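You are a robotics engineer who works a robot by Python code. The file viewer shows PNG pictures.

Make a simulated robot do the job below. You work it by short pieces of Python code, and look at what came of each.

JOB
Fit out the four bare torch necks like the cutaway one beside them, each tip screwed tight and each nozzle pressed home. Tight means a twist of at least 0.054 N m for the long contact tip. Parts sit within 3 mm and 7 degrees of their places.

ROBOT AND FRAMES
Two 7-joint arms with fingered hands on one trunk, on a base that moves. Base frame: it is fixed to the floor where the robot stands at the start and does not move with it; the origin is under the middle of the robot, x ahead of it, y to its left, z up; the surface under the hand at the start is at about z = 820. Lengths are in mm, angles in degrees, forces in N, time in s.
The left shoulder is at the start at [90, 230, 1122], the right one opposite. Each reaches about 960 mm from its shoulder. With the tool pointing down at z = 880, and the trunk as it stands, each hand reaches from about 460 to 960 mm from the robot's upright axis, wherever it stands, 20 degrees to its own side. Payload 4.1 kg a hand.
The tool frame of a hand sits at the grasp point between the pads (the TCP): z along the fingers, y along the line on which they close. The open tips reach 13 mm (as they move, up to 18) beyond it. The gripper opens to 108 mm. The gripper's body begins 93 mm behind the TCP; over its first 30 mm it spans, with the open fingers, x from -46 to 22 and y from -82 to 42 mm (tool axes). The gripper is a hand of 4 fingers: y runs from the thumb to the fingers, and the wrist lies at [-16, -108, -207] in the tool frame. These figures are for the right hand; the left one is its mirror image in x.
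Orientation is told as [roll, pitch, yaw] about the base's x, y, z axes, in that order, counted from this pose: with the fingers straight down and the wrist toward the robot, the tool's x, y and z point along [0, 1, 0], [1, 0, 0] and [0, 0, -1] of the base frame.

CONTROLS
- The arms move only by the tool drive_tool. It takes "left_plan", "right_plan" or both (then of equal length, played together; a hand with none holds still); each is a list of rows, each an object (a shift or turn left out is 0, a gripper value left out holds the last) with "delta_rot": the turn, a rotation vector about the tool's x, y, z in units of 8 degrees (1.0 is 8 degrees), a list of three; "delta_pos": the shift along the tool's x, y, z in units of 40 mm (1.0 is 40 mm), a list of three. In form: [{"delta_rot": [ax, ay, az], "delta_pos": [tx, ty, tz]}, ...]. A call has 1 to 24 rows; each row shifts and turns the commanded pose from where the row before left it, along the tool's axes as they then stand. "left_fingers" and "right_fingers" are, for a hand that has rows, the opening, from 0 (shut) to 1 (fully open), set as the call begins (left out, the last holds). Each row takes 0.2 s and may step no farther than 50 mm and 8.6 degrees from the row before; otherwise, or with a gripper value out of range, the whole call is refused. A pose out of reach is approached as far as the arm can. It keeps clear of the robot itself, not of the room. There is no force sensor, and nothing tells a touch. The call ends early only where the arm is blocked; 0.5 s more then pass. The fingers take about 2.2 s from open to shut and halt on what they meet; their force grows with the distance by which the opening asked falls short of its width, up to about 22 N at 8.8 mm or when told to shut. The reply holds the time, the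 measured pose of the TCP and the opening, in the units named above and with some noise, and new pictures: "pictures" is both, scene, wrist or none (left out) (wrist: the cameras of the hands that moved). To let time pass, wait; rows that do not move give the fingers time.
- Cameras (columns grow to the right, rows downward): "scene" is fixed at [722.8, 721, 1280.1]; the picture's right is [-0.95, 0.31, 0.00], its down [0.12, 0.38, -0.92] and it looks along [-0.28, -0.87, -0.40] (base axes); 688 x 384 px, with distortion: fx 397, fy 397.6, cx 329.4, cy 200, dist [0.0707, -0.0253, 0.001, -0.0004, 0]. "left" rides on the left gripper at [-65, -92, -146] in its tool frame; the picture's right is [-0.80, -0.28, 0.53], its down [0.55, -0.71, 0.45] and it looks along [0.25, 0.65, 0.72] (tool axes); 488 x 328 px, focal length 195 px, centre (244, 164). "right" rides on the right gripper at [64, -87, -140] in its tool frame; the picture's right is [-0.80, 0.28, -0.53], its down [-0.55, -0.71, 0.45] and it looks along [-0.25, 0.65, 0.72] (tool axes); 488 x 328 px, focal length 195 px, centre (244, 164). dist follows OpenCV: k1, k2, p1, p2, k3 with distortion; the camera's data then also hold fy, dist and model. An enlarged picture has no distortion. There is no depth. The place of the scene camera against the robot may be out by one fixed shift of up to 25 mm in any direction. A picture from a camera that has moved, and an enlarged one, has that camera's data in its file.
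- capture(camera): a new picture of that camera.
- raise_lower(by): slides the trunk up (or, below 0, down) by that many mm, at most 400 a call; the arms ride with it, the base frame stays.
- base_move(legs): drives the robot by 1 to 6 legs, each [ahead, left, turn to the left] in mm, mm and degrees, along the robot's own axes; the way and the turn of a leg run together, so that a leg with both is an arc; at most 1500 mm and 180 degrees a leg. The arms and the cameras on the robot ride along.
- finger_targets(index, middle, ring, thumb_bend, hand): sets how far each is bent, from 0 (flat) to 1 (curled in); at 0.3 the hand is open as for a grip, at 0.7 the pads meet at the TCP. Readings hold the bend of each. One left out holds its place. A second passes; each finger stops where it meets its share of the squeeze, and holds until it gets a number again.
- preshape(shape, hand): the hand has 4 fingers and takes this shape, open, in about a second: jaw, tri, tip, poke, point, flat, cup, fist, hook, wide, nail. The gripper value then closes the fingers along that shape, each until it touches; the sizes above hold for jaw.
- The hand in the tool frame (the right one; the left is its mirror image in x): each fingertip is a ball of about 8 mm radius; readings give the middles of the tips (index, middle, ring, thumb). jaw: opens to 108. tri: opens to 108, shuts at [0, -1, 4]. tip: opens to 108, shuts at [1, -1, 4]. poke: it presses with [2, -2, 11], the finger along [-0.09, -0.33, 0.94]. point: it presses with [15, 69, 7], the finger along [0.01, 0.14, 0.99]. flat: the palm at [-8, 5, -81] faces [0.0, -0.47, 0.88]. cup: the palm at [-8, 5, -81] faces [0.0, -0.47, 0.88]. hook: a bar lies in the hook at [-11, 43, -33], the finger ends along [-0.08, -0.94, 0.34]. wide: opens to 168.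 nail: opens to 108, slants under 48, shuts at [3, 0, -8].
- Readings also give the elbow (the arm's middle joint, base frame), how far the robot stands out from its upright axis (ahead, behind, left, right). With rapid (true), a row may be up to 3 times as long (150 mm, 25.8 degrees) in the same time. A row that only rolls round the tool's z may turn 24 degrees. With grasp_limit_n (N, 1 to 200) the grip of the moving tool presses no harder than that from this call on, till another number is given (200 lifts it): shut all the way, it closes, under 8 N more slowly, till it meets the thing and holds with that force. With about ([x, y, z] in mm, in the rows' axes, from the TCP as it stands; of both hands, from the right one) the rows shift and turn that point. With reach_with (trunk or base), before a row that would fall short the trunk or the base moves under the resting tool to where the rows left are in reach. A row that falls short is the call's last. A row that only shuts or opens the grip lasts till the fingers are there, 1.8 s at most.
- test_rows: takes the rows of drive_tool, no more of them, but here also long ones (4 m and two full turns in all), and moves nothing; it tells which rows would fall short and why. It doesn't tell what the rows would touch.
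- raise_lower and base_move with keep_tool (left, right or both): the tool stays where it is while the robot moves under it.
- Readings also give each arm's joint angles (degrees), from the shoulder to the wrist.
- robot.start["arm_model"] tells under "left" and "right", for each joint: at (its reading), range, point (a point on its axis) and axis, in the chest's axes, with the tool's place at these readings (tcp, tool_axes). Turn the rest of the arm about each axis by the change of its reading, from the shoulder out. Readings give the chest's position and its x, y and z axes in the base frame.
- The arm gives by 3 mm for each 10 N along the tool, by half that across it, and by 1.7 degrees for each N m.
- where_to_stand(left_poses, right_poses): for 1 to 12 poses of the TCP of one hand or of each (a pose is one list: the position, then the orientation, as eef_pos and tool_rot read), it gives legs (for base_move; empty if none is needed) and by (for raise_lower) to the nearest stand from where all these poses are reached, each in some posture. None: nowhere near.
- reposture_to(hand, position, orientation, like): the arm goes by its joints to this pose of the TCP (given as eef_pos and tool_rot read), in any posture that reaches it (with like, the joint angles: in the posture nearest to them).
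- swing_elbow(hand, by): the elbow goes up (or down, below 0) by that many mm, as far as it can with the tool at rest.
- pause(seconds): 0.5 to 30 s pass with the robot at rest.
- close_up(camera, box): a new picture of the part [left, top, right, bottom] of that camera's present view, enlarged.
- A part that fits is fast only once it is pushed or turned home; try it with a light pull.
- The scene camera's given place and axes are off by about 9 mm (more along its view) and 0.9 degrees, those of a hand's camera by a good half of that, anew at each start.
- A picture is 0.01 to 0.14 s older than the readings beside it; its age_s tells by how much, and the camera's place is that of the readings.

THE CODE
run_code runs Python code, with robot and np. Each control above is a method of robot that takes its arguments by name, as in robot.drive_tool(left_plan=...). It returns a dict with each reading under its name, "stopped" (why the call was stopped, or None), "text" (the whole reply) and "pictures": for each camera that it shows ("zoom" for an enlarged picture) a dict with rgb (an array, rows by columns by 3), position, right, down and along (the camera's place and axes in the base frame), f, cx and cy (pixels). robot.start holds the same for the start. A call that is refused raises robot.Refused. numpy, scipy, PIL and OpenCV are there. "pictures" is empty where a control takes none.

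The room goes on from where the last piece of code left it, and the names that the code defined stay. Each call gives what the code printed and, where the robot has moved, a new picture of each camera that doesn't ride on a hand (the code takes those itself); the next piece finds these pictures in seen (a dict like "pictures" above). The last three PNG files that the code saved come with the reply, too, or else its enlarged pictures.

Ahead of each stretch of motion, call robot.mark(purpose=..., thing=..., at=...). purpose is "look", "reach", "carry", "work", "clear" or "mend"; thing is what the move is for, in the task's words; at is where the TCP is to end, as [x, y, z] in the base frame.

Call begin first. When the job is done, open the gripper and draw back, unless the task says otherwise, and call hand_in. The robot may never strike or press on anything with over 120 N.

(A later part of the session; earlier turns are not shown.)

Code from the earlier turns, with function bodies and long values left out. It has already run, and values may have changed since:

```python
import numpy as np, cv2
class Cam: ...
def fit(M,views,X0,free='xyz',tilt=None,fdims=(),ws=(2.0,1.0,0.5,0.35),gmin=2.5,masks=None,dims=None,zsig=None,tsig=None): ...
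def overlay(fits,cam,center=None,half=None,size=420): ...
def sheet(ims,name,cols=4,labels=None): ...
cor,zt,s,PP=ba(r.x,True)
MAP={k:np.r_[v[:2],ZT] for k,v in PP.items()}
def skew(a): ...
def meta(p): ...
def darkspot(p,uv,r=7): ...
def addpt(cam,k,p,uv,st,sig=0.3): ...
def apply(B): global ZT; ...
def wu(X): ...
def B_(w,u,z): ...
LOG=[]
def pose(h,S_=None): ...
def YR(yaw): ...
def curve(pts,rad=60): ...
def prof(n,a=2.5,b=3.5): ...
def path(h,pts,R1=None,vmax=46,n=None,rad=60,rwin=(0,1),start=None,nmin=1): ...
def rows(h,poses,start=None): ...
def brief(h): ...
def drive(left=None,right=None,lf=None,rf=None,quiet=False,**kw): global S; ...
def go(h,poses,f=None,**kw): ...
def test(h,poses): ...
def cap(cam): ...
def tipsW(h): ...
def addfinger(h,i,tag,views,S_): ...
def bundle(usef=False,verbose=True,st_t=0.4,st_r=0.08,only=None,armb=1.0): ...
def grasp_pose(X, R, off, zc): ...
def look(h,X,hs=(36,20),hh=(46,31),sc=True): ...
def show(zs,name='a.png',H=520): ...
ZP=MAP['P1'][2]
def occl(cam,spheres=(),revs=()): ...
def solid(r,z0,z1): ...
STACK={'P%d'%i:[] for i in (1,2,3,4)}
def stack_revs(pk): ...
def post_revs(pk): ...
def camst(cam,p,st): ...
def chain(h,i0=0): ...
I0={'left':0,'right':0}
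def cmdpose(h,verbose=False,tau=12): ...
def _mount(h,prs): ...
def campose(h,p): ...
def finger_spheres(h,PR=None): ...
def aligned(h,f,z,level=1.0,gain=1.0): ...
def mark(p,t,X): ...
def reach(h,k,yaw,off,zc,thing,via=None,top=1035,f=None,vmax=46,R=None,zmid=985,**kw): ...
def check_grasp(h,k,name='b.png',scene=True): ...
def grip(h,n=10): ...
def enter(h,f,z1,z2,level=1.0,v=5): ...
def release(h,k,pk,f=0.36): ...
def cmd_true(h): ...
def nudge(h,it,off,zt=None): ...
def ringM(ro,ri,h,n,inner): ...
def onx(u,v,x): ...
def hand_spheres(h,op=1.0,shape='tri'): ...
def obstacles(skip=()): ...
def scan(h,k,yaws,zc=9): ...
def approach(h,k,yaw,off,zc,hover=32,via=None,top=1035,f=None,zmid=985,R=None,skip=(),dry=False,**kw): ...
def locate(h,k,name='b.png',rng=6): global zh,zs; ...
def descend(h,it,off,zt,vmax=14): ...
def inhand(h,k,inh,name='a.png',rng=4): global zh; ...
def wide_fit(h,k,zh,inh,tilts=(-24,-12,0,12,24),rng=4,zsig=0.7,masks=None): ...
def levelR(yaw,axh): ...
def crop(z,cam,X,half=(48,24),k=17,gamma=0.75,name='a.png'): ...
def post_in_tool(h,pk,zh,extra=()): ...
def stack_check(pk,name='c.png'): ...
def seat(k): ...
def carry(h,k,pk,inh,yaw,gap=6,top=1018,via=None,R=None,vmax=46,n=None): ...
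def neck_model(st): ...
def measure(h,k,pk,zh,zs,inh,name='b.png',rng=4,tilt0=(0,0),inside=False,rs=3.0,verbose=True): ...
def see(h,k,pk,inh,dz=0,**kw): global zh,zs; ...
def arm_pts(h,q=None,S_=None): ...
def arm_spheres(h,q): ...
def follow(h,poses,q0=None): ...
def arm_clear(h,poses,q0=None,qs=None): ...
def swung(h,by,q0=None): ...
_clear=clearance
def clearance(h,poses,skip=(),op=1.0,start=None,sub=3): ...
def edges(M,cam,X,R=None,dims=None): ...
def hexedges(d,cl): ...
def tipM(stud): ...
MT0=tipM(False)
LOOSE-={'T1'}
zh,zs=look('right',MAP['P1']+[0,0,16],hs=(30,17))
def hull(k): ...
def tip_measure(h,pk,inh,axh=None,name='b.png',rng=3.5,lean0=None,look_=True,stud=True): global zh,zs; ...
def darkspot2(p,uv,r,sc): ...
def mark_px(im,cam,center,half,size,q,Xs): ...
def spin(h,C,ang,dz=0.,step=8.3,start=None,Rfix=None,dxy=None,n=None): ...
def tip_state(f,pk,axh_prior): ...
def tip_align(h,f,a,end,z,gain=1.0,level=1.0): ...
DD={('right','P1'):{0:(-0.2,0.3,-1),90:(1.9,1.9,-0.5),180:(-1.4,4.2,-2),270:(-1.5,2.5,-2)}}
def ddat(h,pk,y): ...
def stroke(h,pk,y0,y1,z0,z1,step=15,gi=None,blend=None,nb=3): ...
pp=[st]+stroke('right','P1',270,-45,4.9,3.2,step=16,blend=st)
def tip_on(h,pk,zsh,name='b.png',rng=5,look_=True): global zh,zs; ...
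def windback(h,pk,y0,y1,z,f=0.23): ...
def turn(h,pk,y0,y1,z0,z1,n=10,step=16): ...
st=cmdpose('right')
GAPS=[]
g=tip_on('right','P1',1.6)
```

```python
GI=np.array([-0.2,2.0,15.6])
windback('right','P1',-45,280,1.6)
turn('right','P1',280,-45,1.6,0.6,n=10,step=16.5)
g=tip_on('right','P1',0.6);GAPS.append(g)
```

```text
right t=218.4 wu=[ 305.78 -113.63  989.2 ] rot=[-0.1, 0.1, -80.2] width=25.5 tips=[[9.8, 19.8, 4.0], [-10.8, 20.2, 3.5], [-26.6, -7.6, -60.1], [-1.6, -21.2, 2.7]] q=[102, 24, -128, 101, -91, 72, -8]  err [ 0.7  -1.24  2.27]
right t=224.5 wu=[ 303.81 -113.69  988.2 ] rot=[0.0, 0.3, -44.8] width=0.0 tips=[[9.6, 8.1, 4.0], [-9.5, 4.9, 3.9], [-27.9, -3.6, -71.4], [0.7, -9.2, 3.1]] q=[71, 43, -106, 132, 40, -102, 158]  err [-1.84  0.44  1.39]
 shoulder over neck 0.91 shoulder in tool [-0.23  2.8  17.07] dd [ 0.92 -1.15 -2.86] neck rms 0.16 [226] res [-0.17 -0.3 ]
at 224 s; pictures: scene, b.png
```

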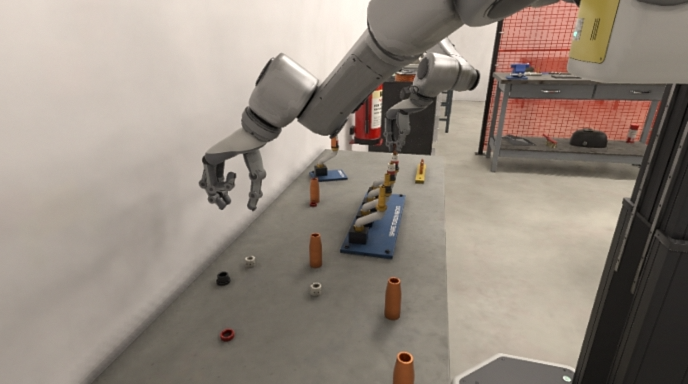

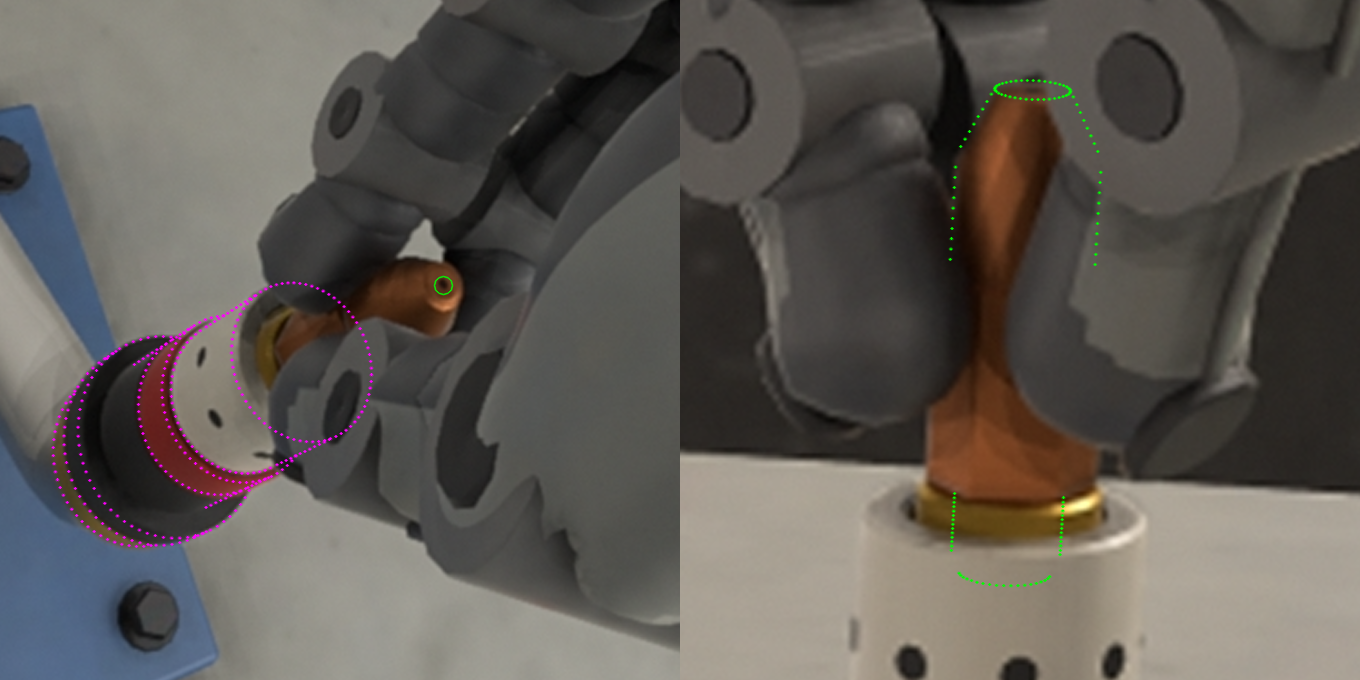

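```python
GI=np.array([-0.2,2.0,14.8])
windback('right','P1',-45,280,0.6)
g=tip_on('right','P1',0.6,name='a.png');GAPS.append(g)
turn('right','P1',280,0,0.6,0.0,n=200,step=14)
g=tip_on('right','P1',0.0);GAPS.append(g)
```

```text
right t=229.5 wu=[ 305.34 -112.73  984.9 ] rot=[0.2, 0.0, -79.8] width=24.4 tips=[[9.2, 20.0, 4.6], [-9.8, 20.2, 4.4], [-27.0, -7.9, -59.7], [-0.7, -20.6, 2.8]] q=[101, 24, -128, 101, -92, 72, -7]  err [ 0.25 -0.34 -0.23]
 shoulder over neck 0.87 shoulder in tool [ 0.89  2.03 13.93] dd [-0.09  0.82 -1.51] neck rms 0.13 [226] res [-0.13 -0.23]
right t=235.8 wu=[ 297.91 -114.45  985.7 ] rot=[0.3, 0.3, 0.4] width=0.0 tips=[[7.5, -1.2, 0.2], [-10.9, -6.6, -1.5], [-26.9, -4.5, -71.2], [1.6, -3.8, 2.2]] q=[76, 54, -122, 134, 9, -73, 126]  err [-6.32  0.13  0.09]
 shoulder over neck 0.96 shoulder in tool [-2.25  8.25 15.13] dd [ 5.91 -1.71 -2.28] neck rms 0.18 [203] res [-0.44 -0.74]
at 236 s; pictures: scene, a.png, b.png
```

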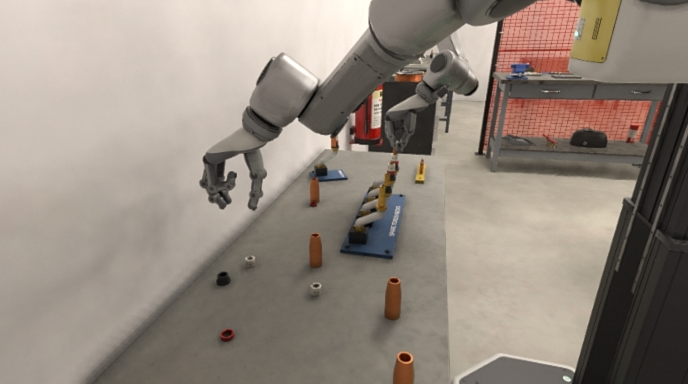

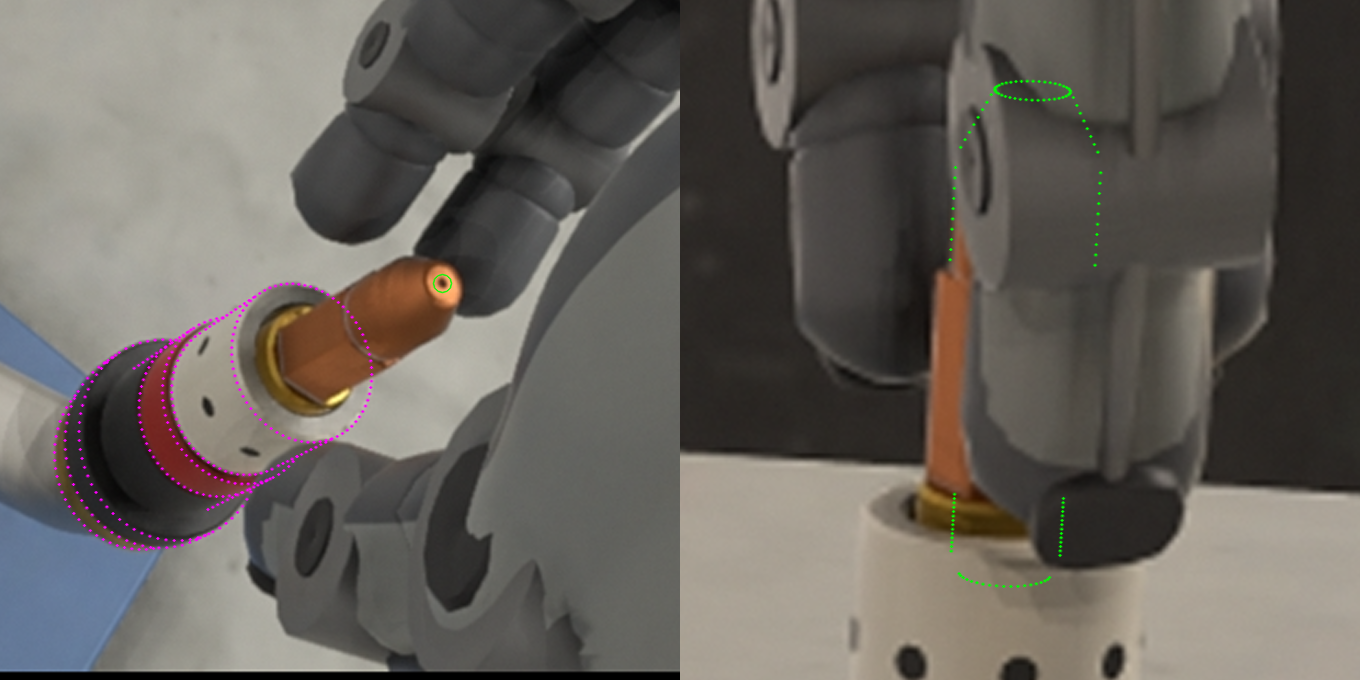

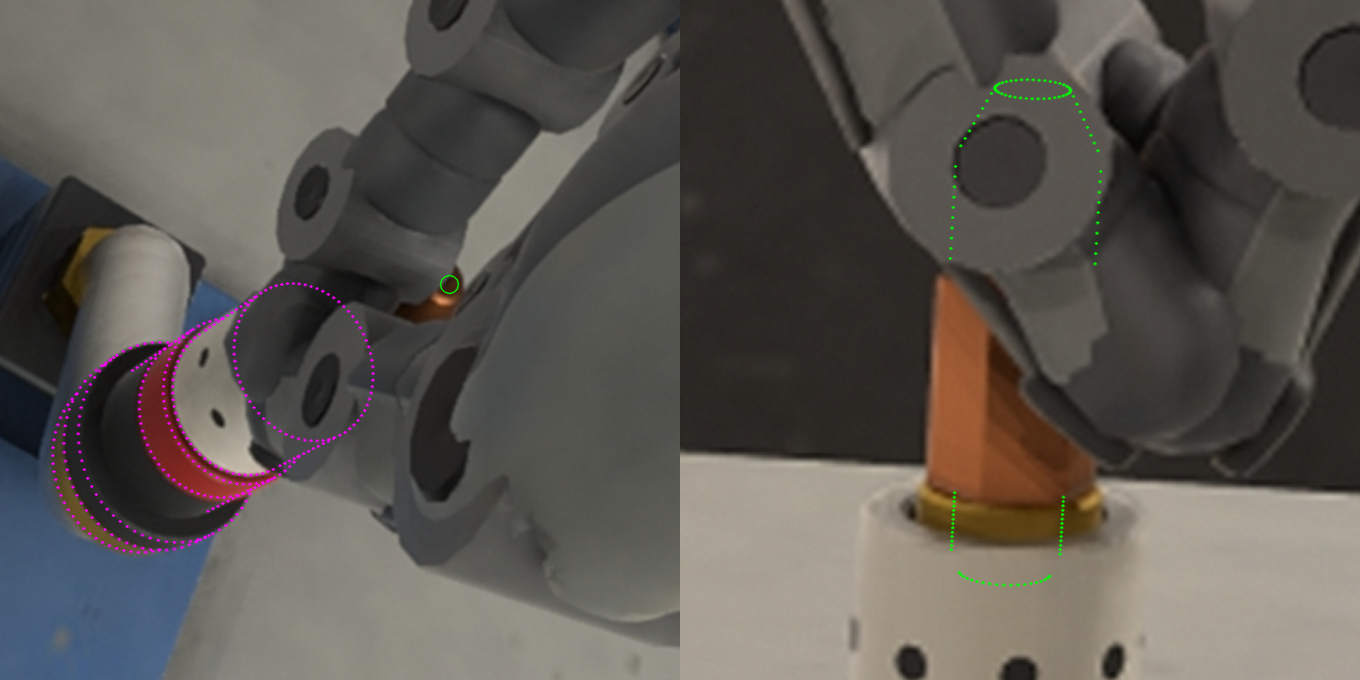

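```python
mark('mend','contact tip: grip anew on two flats',cmdpose('right')[0])
print(wu(cmd_true('right')[0]))
S=robot.preshape(shape='tip',hand='right');LOG.append(({},{},{k:v for k,v in S.items() if k!='pictures'}))
print(brief('right'))
print(wu(cmd_true('right')[0]),wu(cmdpose('right')[0]))
g=tip_on('right','P1',0.5);GAPS.append(g)
```

```text
[ 304.32 -114.12  986.09]
right t=236.7 wu=[ 307.97 -115.8   984.7 ] rot=[-0.1, 0.2, 0.0] width=99.9 tips=[[1.3, 58.5, 3.7], [-8.8, -6.0, -48.3], [-26.5, -7.1, -62.2], [-7.6, -57.2, 3.2]] q=[76, 53, -122, 134, 10, -73, 126] 
[ 304.3  -114.34  986.6 ] [ 304.09 -114.56  985.64]
 shoulder over neck -0.16 shoulder in tool [-1.23  1.73 14.11] dd [-0.61 -0.7  -0.13] neck rms 0.17 [296] res [-0.08 -0.15]
at 238 s; pictures: scene, b.png
```

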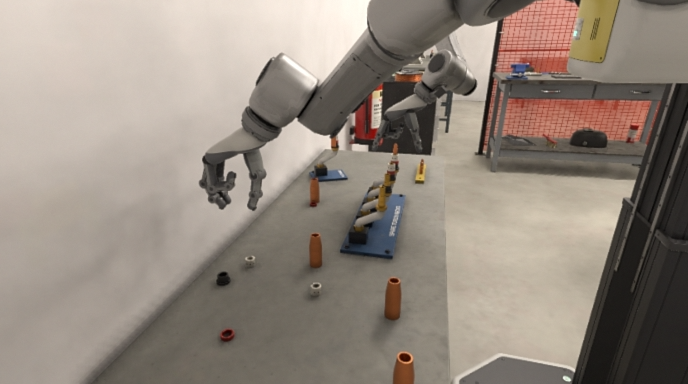

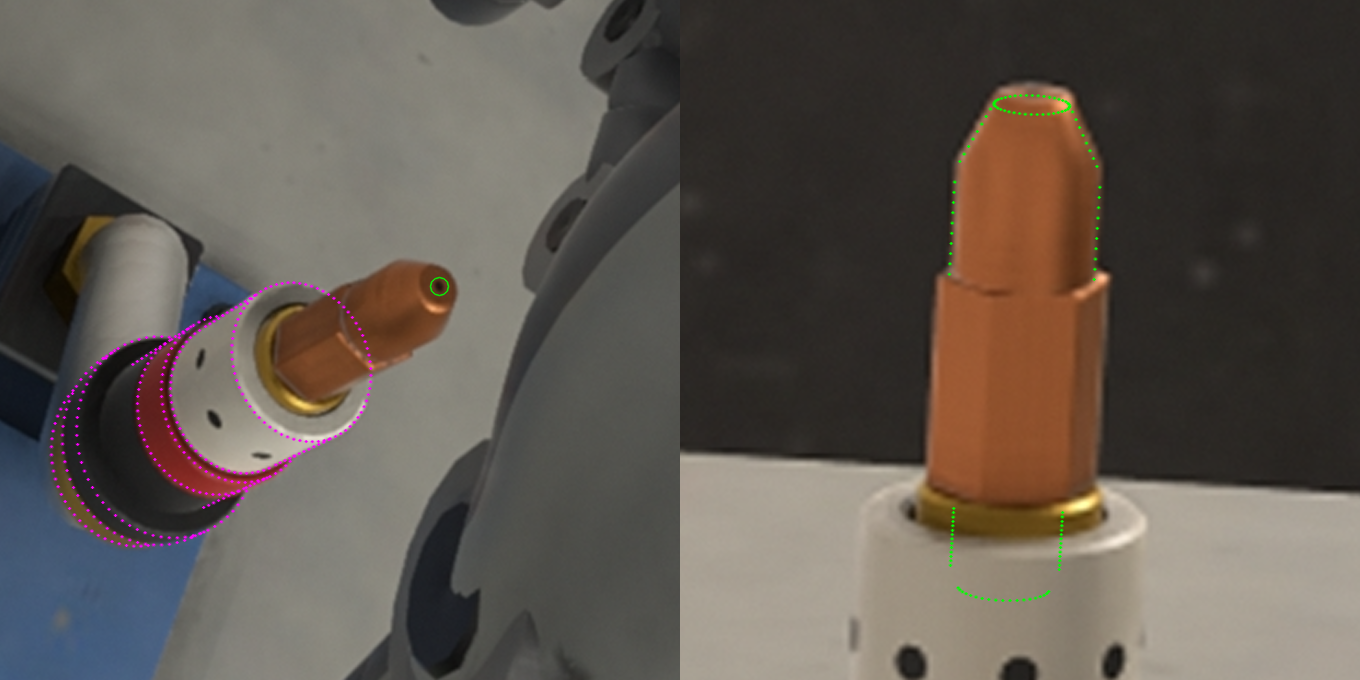

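```python
print({k:wu(v) for k,v in MAP.items()})
def avgzoom(cam,X,hw,n=6):
    p0=cap(cam);c=Cam(p0,cor['scene' if cam=='scene' else cam]).proj(X)
    box=[c[0]-hw[0],c[1]-hw[1],c[0]+hw[0],c[1]+hw[1]]
    zs_=[robot.close_up(camera=cam,box=[float(b) for b in box])['pictures']['zoom'] for i in range(n)]
    z={k:v for k,v in zs_[0].items() if not k.startswith('_f')};z['rgb']=np.mean([np.asarray(q['rgb'],float) for q in zs_],0).clip(0,255).astype(np.uint8)
    return z
z1=avgzoom('scene',MAP['P1']+[0,0,10],(24,14))
ck=[k for k in MAP if k.startswith('C')];print(ck)
Xc=MAP[ck[0]] if ck else B_(530,-303,ZP)
z2=avgzoom('scene',Xc+[0,0,5],(24,14))
def blank(X): return dict(X=X,M=dict(dims={},prof=lambda d:[(0.01,0),(0.02,0),(0.02,0.01)],circ=[1],limbs=[]),dims={},tilt=(0,0))
sheet([overlay([blank(MAP['P1'])],Cam(z1,cor['scene']),center=MAP['P1']+[0,0,11],half=22,size=680),overlay([blank(Xc)],Cam(z2,cor['scene']),center=Xc+[0,0,11],half=22,size=680)],'a.png')
```

```text
{'K1': array([ 547.42, -168.64,  821.34]), 'K2': array([484.14,   3.75, 821.3 ]), 'K3': array([591.81, 374.22, 821.32]), 'K4': array([ 400.7 , -303.08,  821.33]), 'N1': array([531.97, -69.84, 821.28]), 'N2': array([428.51, 266.71, 821.31]), 'N3': array([248.95, 394.7 , 821.33]), 'R1': array([528.5 , -40.82, 821.33]), 'R2': array([506.89, 515.52, 821.31]), 'R3': array([ 213.43, -260.5 ,  821.34]), 'R4': array([ 192.24, -190.44,  821.34]), 'W1': array([544.94, -12.51, 821.38]), 'W2': array([453.78, 108.56, 821.34]), 'W3': array([565.55, 304.06, 821.36]), 'W4': array([398.72, 366.12, 821.36]), 'N4': array([222.58, 571.44, 814.8 ]), 'P1': array([ 306.43, -115.09,  971.81]), 'T1': array([ 237.75, -324.84,  833.16]), 'P2': array([305.85, -25.02, 971.82]), 'T2': array([ 238.04, -368.89,  833.31]), 'P3': array([305.29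,  65.08, 971.81]), 'T3': array([ 238.34, -412.92,  833.27]), 'P4': array([304.75, 155.27, 971.82]), 'T4': array([ 238.62, -457.05,  833.11]), 'Fl0a': array([566.36, 367.85, 999.52]), 'Fl1a': array([566.93, 386.72, 999.08]), 'Fl3a': array([513.01, 379.31, 999.71]), 'Fr0a': array([ 425.08, -285.78,  888.63]), 'Fr1a': array([ 430.94, -304.43,  887.65]), 'Fr3a': array([ 376.06, -309.65,  889.66]), 'R9': array([462.06, -70.27, 821.33])}
[]
at 242 s; pictures: a.png
```

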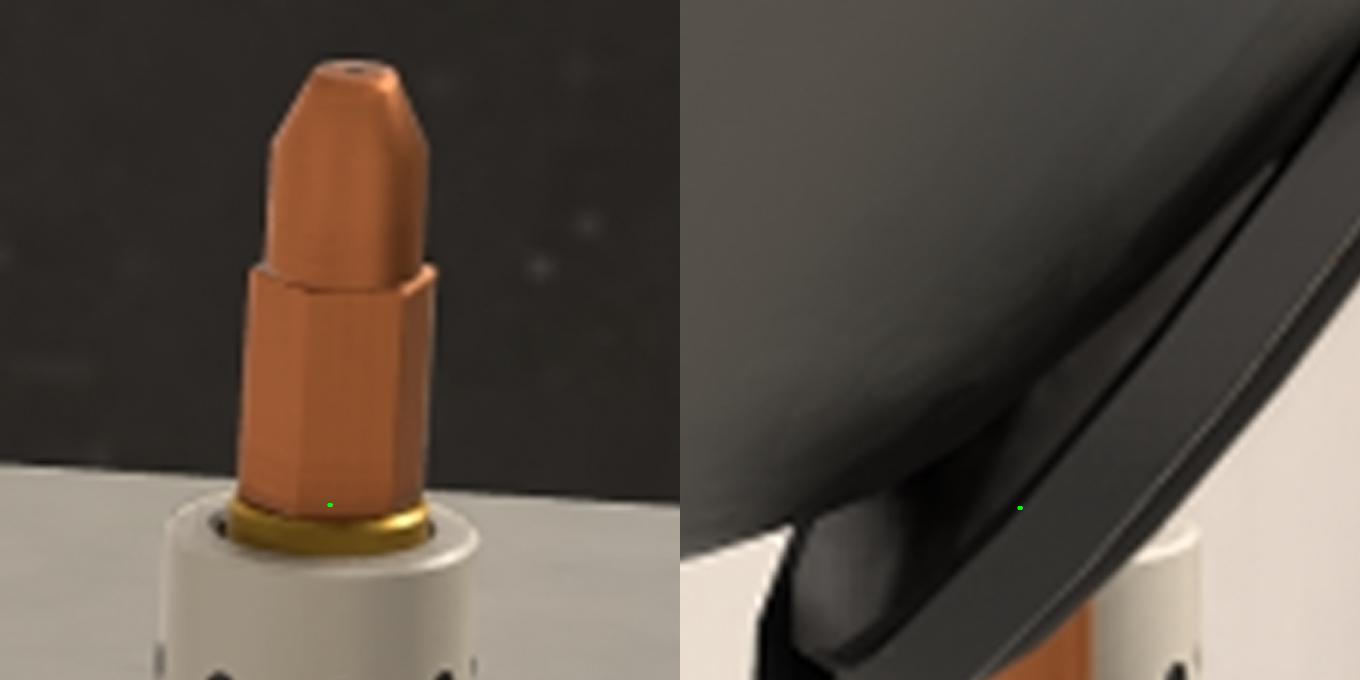

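```python
I0['right']=len(LOG)-1
GI=np.array([0.8,-0.5,14.0])
st=cmd_true('right');print(wu(st[0]),wu(cmdpose('right')[0]))
import types
_cmdpose=cmdpose
CM={}
def cmdpose(h,*a,**k):
    """the last commanded pose where it is known, else the fused one"""
    if h in CM and CM[h][0]==len(LOG): return CM[h][1]
    return _cmdpose(h,*a,**k)
CM['right']=(len(LOG),st)
pp=stroke('right','P1',0,42,0.5,0.5,step=8,blend=st)
mark('mend','contact tip: grip anew on two flats',pp[-1][0])
go('right',pp,f=0.2)
print(wu(cmd_true('right')[0]),wu(pp[-1][0]))
CM['right']=(len(LOG),pp[-1])
g=tip_on('right','P1',0.5);GAPS.append(g)
```

```text
[ 304.14 -114.08  986.94] [ 307.97 -115.8   984.7 ]
Traceback (most recent call last):
  File "code132", line 12, in <module>
    pp=stroke('right','P1',0,42,0.5,0.5,step=8,blend=st)
  File "code120", line 13, in stroke
    P0,R0=blend;Pn=MAP[pk]+ddat(h,pk,y0)+[0,0,z0]-YR(y0)@gi;dP=P0-Pn;rv=Rot.from_matrix(YR(y0).T@R0).as_rotvec()
    ^^^^^
ValueError: too many values to unpack (expected 2)
at 244 s; pictures: scene
```

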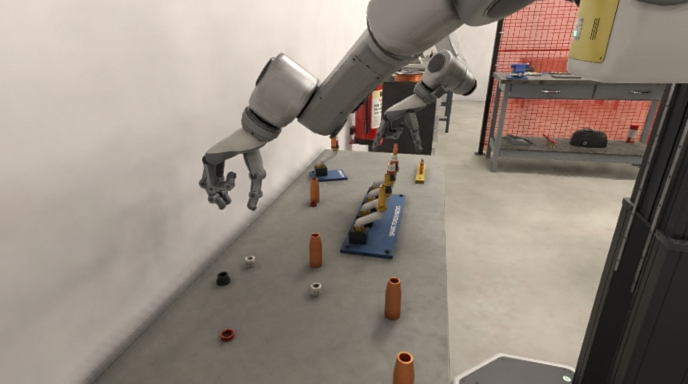

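```python
r_=cmd_true('right');print(len(r_),r_[1:])
st=(np.mean([cmd_true('right')[0] for i in range(3)],0),YR(0))
CM['right']=(len(LOG),st);print(wu(st[0]))
pp=stroke('right','P1',0,42,0.5,0.5,step=8,blend=st)
mark('mend','contact tip: grip anew on two flats',pp[-1][0])
go('right',pp,f=0.2)
print(wu(cmd_true('right')[0]),wu(pp[-1][0]))
CM['right']=(len(LOG),pp[-1])
g=tip_on('right','P1',0.5);GAPS.append(g)
```

```text
4 (array([[ 0.53,  0.85,  0.  ],
       [ 0.85, -0.53,  0.  ],
       [ 0.  , -0.  , -1.  ]]), np.float64(3.28863836726282), 16)
[ 304.14 -114.08  986.94]
right t=249.9 wu=[ 307.37 -115.59  984.1 ] rot=[0.0, -0.2, 42.1] width=26.2 tips=[[0.6, 14.9, 3.6], [-10.2, -4.2, -50.2], [-27.0, -8.3, -60.4], [-0.6, -19.8, 2.6]] q=[79, 62, -127, 125, -7, -33, 100]  err [-0.75 -1.29 -1.45]
[ 308.26 -114.74  984.85] [ 308.12 -114.3   985.55]
 shoulder over neck -0.19 shoulder in tool [-0.26 -1.34 12.22] dd [ 0.86 -0.31  1.7 ] neck rms 0.16 [210] res [0.03 0.06]
at 250 s; pictures: scene, b.png
```

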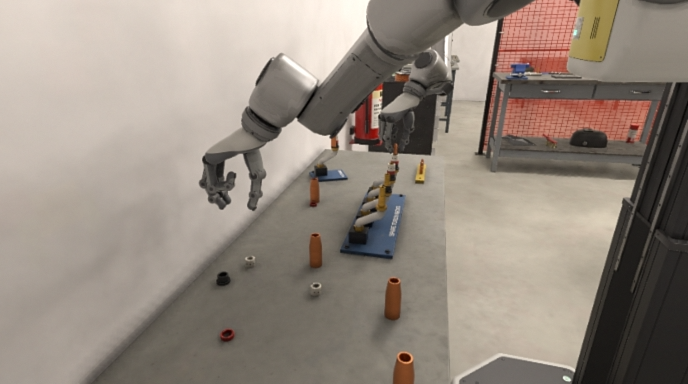

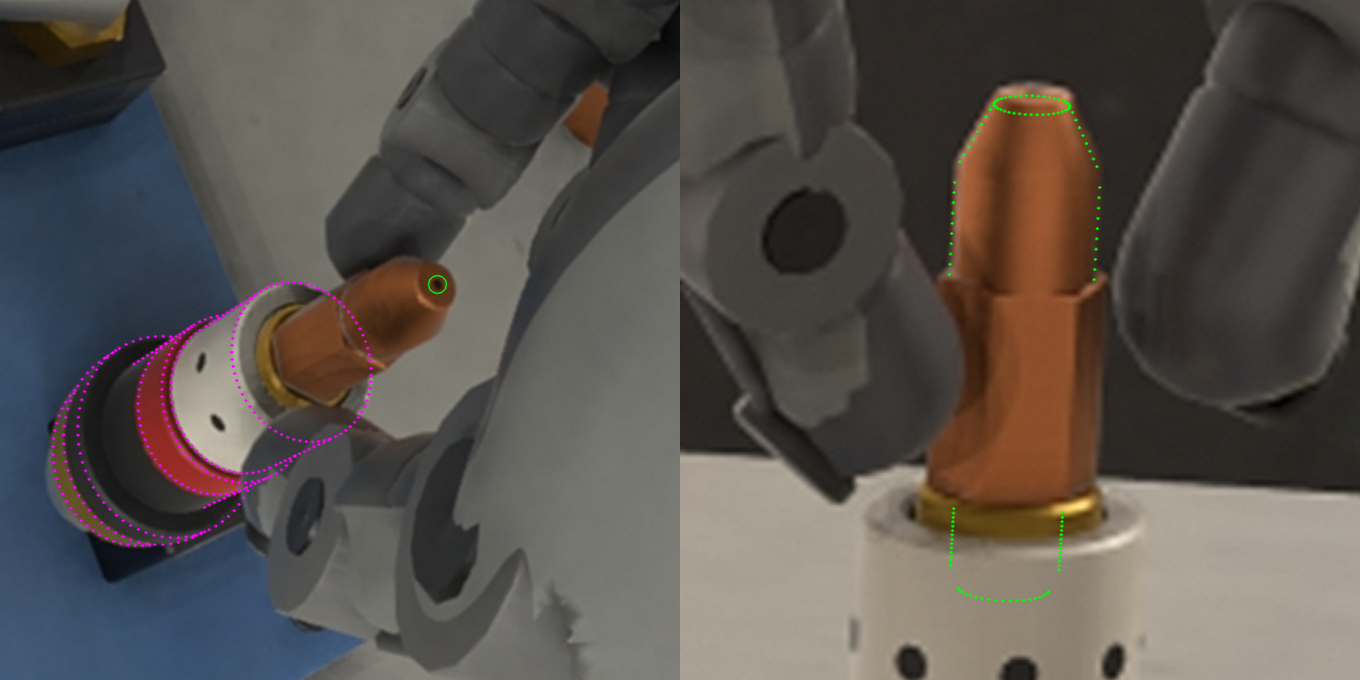

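```python
_go=go
def go(h,poses,f=None,**kw):
    r=_go(h,poses,f=f,**kw)
    if not r['stopped']: CM[h]=(len(LOG),poses[-1])
    o='left' if h=='right' else 'right'
    return r
DD[('right','P1')][42]=(0.86,-0.31,0.8);DD[('right','P1')][0]=(-0.4,-0.5,0)
GI=np.array([0.5,-1.3,13.6])
st=cmdpose('right');p1=(MAP['P1']+ddat('right','P1',42)+[0,0,0.5]-YR(42)@GI,YR(42))
pp=[p1,p1]+stroke('right','P1',42,0,0.5,0.4,step=8)
mark('work','twist the contact tip tight',pp[-1][0])
go('right',pp,f=0,grasp_limit_n=200)
g=tip_on('right','P1',0.5);GAPS.append(g)
```

```text
right t=252.2 wu=[ 307.56 -117.95  985.9 ] rot=[0.1, 0.1, 0.5] width=5.5 tips=[[3.5, 8.3, 3.8], [-8.9, -2.8, -62.4], [-27.5, -5.2, -70.1], [1.6, -12.3, 3.4]] q=[75, 54, -121, 134, 9, -73, 125]  err [ 0.23 -1.86  0.09]
 shoulder over neck 0.55 shoulder in tool [ 1.48 -1.34 15.12] dd [-0.44  0.48 -1.67] neck rms 0.16 [225] res [-0.13 -0.23]
at 252 s; pictures: scene, b.png
```

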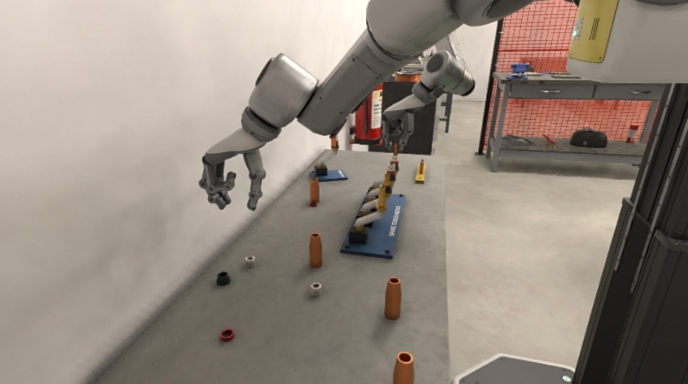

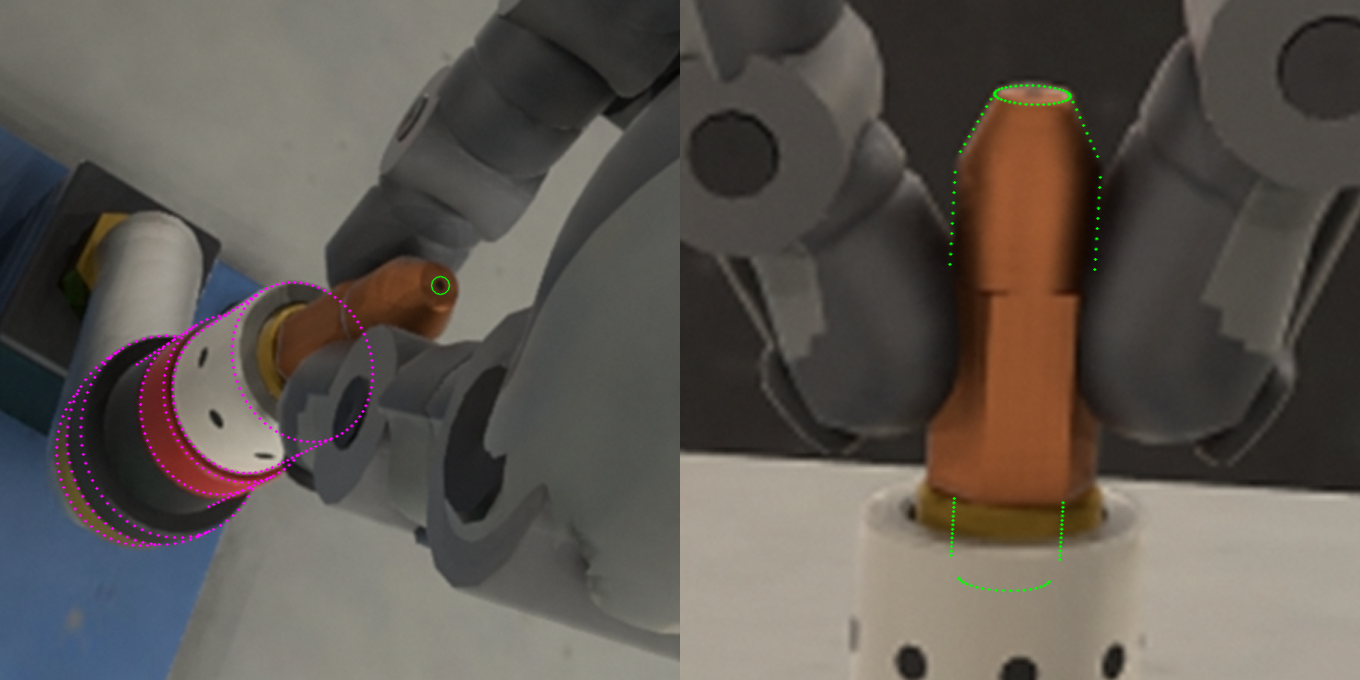

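```python
STACK['P1'].append('T') if 'T' not in STACK['P1'] else None
print(STACK,LOOSE)
import dis
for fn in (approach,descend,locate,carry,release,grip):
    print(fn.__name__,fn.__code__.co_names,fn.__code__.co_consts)
ok=approach('right','T2',30,(0.8,-1.3),14.2,hover=30,f=0.28,dry=True);print(ok)
```

```text
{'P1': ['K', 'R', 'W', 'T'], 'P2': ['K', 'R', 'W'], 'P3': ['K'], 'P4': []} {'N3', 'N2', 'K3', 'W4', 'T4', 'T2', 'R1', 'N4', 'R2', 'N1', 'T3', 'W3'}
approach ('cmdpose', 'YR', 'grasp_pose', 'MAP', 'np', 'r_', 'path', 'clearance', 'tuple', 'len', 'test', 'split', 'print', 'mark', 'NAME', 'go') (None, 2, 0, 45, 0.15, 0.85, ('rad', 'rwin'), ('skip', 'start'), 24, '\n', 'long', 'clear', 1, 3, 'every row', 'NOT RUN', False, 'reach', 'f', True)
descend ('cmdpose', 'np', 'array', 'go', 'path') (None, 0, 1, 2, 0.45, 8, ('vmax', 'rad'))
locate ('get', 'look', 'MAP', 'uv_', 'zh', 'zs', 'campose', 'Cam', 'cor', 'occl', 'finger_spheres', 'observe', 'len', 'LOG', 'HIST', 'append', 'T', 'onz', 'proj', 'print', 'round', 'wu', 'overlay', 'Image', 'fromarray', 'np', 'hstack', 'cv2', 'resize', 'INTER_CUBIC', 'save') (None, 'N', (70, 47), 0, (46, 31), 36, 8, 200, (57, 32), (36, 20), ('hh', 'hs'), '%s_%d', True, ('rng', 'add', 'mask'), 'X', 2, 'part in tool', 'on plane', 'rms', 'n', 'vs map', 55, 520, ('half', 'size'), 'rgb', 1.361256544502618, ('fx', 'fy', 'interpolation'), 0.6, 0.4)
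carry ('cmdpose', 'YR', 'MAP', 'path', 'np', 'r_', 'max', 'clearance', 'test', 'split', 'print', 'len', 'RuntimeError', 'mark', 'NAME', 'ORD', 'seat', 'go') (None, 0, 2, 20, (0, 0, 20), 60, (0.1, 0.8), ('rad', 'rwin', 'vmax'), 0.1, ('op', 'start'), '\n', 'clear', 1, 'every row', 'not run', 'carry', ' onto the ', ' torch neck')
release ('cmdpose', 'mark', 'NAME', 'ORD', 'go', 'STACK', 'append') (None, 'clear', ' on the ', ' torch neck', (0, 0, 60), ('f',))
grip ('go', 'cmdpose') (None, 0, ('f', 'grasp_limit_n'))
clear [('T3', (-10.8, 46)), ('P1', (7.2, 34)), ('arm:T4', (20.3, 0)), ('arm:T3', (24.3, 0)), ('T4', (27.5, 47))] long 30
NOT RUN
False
at 252 s; pictures: none, as the robot has not moved
```

```python
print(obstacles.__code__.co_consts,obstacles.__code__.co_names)
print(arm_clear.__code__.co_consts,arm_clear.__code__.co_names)
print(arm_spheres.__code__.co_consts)
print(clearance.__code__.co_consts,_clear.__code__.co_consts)
st=cmdpose('right')
Rg=YR(30);tg=grasp_pose(MAP['T2'],Rg,(0.8,-1.3),14.2);print(tg, wu(tg) if np.ndim(tg)==1 else '')
for o in obstacles(): print(o)
```

```text
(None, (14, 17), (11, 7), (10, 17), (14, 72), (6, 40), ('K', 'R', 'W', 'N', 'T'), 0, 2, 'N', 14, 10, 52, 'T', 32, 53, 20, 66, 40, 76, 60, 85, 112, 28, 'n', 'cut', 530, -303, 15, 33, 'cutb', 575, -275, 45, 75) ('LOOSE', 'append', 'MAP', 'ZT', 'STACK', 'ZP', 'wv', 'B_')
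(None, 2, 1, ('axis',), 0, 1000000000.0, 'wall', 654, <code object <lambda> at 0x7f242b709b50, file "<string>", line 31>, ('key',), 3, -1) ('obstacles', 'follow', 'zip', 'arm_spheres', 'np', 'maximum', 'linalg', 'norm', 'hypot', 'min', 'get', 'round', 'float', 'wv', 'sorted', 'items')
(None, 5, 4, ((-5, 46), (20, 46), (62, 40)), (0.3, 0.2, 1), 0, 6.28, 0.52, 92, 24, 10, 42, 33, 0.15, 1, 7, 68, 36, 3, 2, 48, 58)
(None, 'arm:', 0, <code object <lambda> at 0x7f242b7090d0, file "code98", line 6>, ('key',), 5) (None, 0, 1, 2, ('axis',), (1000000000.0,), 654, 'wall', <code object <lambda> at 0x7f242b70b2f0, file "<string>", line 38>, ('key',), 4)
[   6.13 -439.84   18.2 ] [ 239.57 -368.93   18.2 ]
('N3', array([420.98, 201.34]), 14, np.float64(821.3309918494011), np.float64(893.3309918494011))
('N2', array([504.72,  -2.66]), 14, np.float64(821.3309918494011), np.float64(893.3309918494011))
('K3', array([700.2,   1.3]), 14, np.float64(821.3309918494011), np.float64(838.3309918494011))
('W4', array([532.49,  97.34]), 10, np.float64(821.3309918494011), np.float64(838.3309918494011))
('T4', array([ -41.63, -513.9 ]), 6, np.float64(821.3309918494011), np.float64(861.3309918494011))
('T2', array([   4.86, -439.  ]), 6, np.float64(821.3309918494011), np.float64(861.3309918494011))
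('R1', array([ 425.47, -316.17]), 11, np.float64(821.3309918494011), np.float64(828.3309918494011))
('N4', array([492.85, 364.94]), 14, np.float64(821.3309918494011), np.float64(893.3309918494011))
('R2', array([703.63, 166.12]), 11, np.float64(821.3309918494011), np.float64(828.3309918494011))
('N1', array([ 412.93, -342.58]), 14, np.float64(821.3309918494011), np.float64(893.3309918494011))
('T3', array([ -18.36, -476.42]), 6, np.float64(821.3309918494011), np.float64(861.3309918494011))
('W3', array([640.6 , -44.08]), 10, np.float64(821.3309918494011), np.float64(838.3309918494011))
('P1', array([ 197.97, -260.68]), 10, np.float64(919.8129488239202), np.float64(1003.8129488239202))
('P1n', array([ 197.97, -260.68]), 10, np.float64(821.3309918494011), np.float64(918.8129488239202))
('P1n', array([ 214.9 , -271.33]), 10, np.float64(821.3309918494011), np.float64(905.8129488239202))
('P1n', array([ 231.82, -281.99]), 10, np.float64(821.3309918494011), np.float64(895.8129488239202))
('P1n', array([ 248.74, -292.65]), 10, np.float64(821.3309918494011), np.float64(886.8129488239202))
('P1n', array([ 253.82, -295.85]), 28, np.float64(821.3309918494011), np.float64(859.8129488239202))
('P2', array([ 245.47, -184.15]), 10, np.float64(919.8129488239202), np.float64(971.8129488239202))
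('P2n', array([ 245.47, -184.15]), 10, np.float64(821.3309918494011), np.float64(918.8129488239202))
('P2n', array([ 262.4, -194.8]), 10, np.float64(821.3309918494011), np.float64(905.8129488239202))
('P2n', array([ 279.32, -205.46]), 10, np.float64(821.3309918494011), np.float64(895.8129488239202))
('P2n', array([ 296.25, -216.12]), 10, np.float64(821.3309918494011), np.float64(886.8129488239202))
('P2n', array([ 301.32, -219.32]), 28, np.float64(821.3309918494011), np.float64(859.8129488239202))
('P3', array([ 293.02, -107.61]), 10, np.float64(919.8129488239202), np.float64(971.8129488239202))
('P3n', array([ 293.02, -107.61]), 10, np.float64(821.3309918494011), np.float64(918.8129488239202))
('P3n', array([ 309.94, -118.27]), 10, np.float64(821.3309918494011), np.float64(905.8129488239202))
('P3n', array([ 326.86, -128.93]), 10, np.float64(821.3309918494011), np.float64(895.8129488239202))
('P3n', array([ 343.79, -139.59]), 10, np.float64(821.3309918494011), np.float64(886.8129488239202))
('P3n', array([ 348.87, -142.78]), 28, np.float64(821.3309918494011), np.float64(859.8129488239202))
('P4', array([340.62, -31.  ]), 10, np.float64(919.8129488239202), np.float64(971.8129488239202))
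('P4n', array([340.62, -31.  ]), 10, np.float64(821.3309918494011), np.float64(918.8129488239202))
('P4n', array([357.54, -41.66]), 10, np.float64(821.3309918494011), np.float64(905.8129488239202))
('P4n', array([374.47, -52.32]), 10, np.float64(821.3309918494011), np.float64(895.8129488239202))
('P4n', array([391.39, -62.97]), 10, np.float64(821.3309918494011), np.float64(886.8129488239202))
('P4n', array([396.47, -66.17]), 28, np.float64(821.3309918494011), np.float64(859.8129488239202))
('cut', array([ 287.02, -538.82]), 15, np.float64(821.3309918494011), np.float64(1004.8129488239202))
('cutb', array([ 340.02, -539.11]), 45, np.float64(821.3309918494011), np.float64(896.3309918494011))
at 252 s; pictures: none, as the robot has not moved
```

```python
def travel(h,pts,R,purpose,thing,f=None,op=0.35,skip=(),rwin=(0.15,0.85),rad=45,vmax=46,dry=False,lead=(),minc=8,**kw):
    st=cmdpose(h);s2=lead[-1] if len(lead) else st
    pp=list(lead)+path(h,pts,R,vmax=vmax,rad=rad,rwin=rwin,start=s2)
    cl=clearance(h,pp,skip=skip,op=op,start=st);tx=test(h,pp).split('\n')[0] if len(pp)<=24 else 'long'
    print('rows',len(pp),'clear',cl[:4],tx)
    if dry or not tx.startswith('every row') or cl[0][1][0]<minc: print('NOT RUN');return False
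    mark(purpose,thing,pp[-1][0]);go(h,pp,f=f,**kw);return True
TI=np.array([1.0,-1.3,14.2])
st=cmdpose('right');Rg=YR(30);hv=MAP['T2']-Rg@TI+[0,0,32]
travel('right',[st[0]+[0,0,42],np.r_[hv[:2],ZP+20]*0.75+0.25*(st[0]+[0,0,42]),hv+[0,0,45],hv],Rg,'reach','second contact tip',f=0.28,skip=('T2','P1'),lead=[st],dry=True)
print(clearance('right',[(hv-[0,0,32],Rg)],op=0.3,skip=('T2',)))
```

```text
rows 12 clear [('T3', (24.0, 34)), ('P1n', (54.7, 34)), ('T4', (64.0, 37)), ('P2', (65.8, 0))] every row is in reach
NOT RUN
[('T3', (18.2, 37)), ('T4', (54.9, 41)), ('P1n', (210.3, 7)), ('P1', (212.6, 8))]
at 252 s; pictures: scene
```

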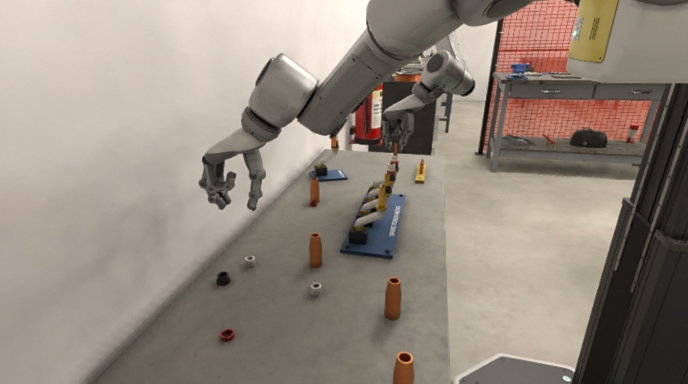

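```python
travel('right',[st[0]+[0,0,42],np.r_[hv[:2],ZP+20]*0.75+0.25*(st[0]+[0,0,42]),hv+[0,0,45],hv],Rg,'reach','second contact tip',f=0.28,skip=('T2','P1'),lead=[st],grasp_limit_n=10)
def tip_holder(h,k,name='b.png'):
    global zh,zs
    zh,zs=look(h,MAP[k]+[0,0,16],hh=(46,31),hs=(36,20))
    P,R=campose(h,zh);ch=Cam(zh,cor[h]);cs=Cam(zs,cor['scene']);H=28
    top=MAP[k]+[0,0,H];sc=ch.scale(top);q=darkspot2(zh,ch.proj(top),5*sc,sc)
    X=ch.onz(*q,top[2])-[0,0,H];m=occl(ch,finger_spheres(h,(P,R)))
    f=fit(MT0,[ch],X,free='xy',ws=(0.8,0.5,0.35),masks=[m],gmin=1.8)
    sheet([mark_px(overlay([f],ch,center=X+[0,0,16],half=34,size=680),ch,X+[0,0,16],34,680,q,f['X']),overlay([dict(X=MAP[k],M=MT0,dims=MT0['dims'],tilt=(0,0))],cs,center=X+[0,0,24],half=40,size=680)],name)
    it=R.T@(X-P);print(' shoulder in tool',it,'by model',R.T@(f['X']-P),f['n'],round(f['rms'],2),'vs map',wu(X-MAP[k]))
    return it
it=tip_holder('right','T2')
```

```text
rows 12 clear [('T3', (24.0, 34)), ('P1n', (54.7, 34)), ('T4', (64.0, 37)), ('P2', (65.8, 0))] every row is in reach
right t=256.1 wu=[ 239.3  -369.87  880.  ] rot=[0.0, 0.1, 30.0] width=31.7 tips=[[0.3, 23.4, 3.9], [-9.1, -5.4, -50.6], [-26.6, -7.5, -60.1], [-1.2, -22.9, 2.5]] q=[25, 84, -83, 102, -54, -5, 124]  err [-0.37 -0.77  0.49]
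 shoulder in tool [ 0.72 -0.78 46.7 ] by model [ 0.84 -0.9  46.7 ] [128] 0.11 vs map [-0.57  1.12  0.  ]
at 256 s; pictures: scene, b.png
```

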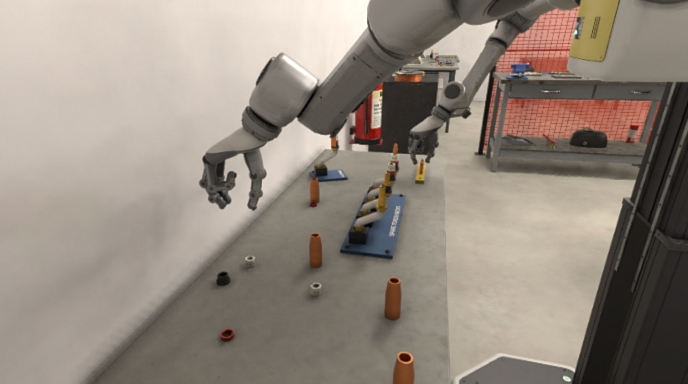

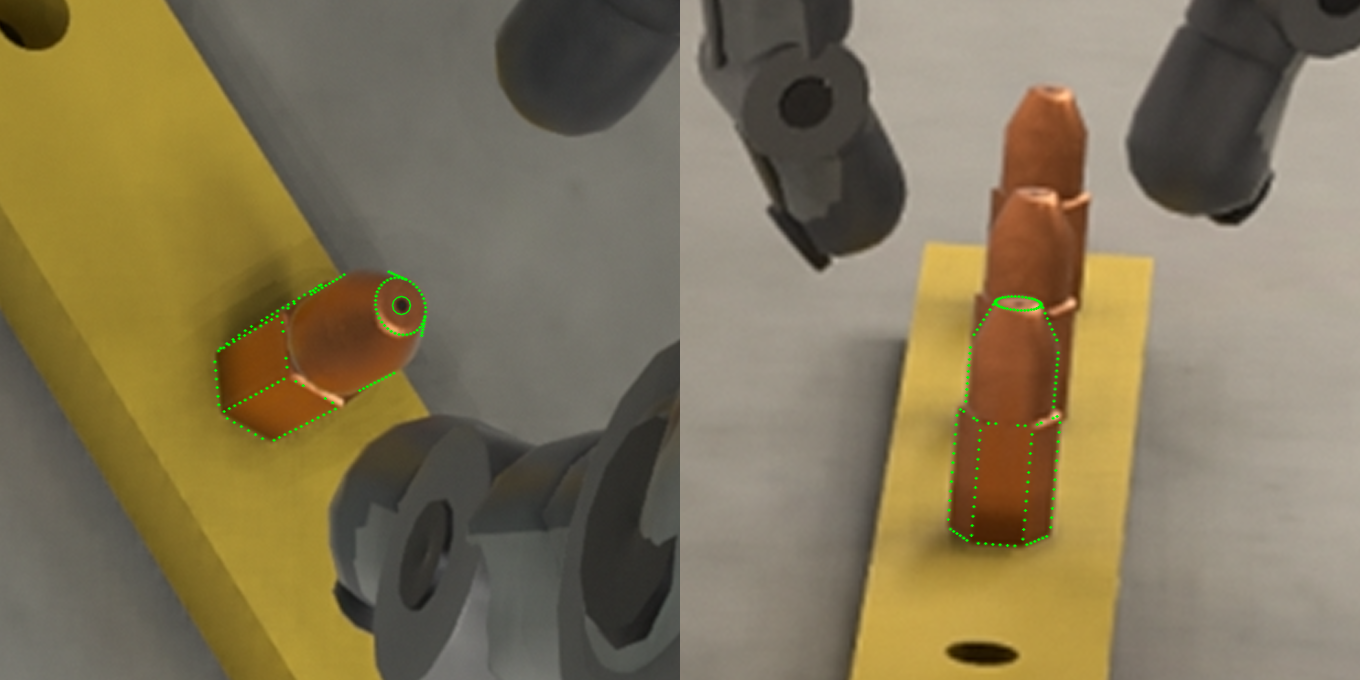

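```python
def down(h,it,tgt,vmax=14,f=None,**kw):
    Pc,Rc=cmdpose(h);d=Rc@(np.array(it)-tgt)
    go(h,path(h,[Pc+np.r_[d[:2],d[2]*0.45],Pc+d],Rc,vmax=vmax,rad=8,start=(Pc,Rc)),f=f,**kw)
down('right',it,TI,f=0.22)
it=tip_holder('right','T2')
```

```text
right t=258.1 wu=[ 241.66 -369.68  843.8 ] rot=[0.0, 0.1, 30.0] width=21.5 tips=[[-0.3, 19.1, 3.7], [-9.0, -4.1, -50.5], [-26.9, -8.2, -59.6], [-1.0, -20.5, 3.7]] q=[19, 79, -76, 97, -55, -3, 122]  err [ 1.41 -0.6  -3.21]
 shoulder in tool [ 0.95 -2.55 12.64] by model [ 1.07 -2.73 12.64] [125] 0.12 vs map [0.13 0.22 0.  ]
at 258 s; pictures: scene, b.png
```

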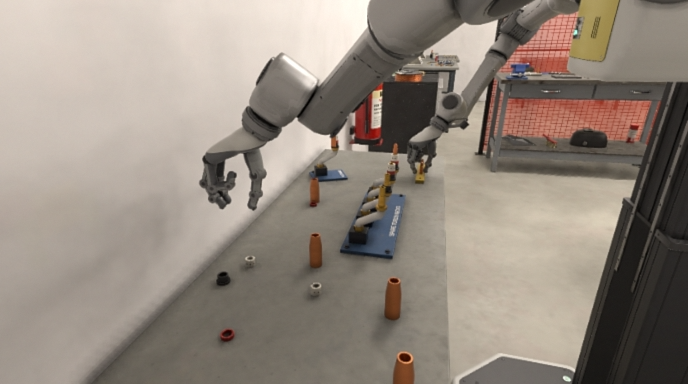

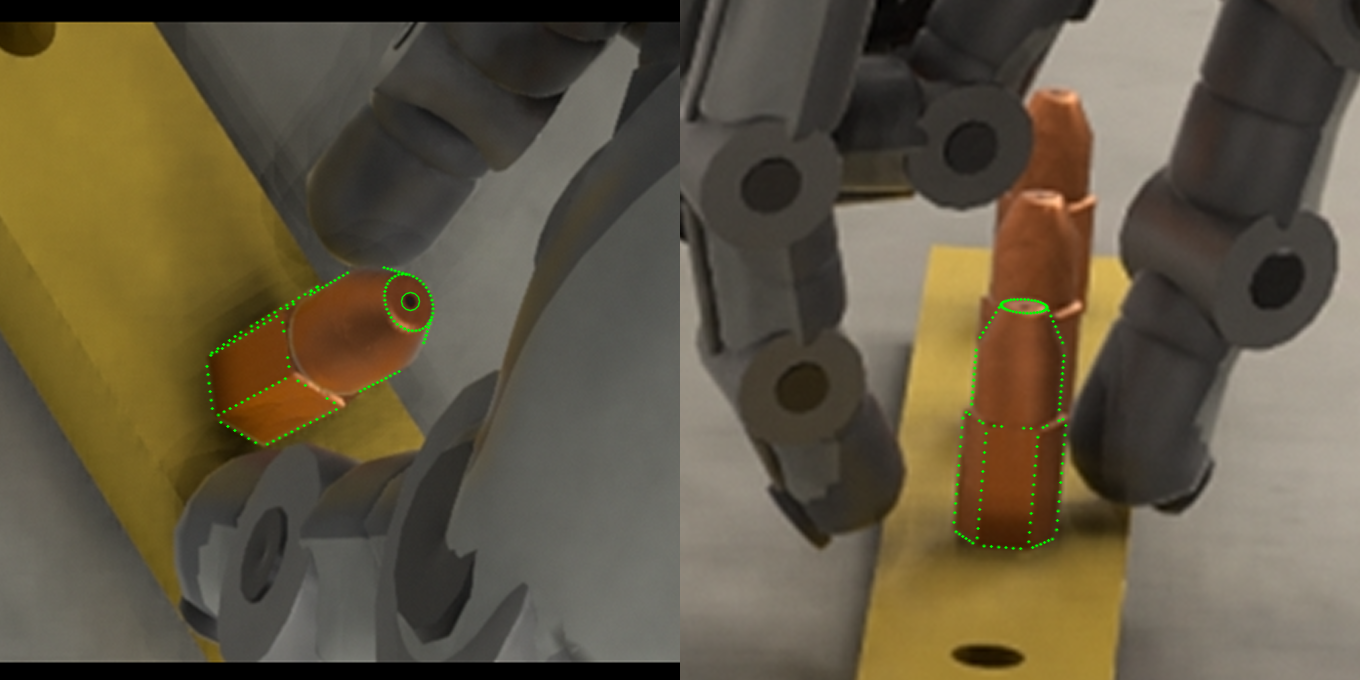

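```python
st=cmdpose('right')
mark('carry','second contact tip out of the holder',st[0]+[0,0,22])
go('right',[st],f=0,grasp_limit_n=10)
zh0,zs0=look('right',MAP['T2']+[0,0,16],hh=(46,31),hs=(30,17))
go('right',path('right',[st[0]+[0,0,22]],st[1],vmax=7,start=st))
zh,zs=look('right',MAP['T2']+[0,0,30],hh=(52,35),hs=(44,25))
show([zh0,zs0],'a.png');show([zh,zs],'b.png')
```

```text
right t=259.4 wu=[ 241.86 -369.8   844.1 ] rot=[-0.1, 0.0, 30.0] width=7.9 tips=[[1.7, 10.1, 3.6], [-8.8, -4.5, -51.9], [-26.9, -8.2, -59.6], [-0.3, -13.7, 3.4]] q=[19, 79, -76, 97, -55, -3, 122]  err [ 1.6  -0.71 -2.91]
right t=260.7 wu=[ 241.01 -369.39  867.5 ] rot=[-0.1, 0.0, 30.0] width=9.3 tips=[[1.3, 8.9, 4.1], [-9.0, -2.4, -60.4], [-26.8, -4.8, -68.5], [-0.3, -13.7, 3.4]] q=[23, 82, -81, 100, -53, -5, 122]  err [ 0.75 -0.3  -1.51]
at 261 s; pictures: scene, a.png, b.png
```

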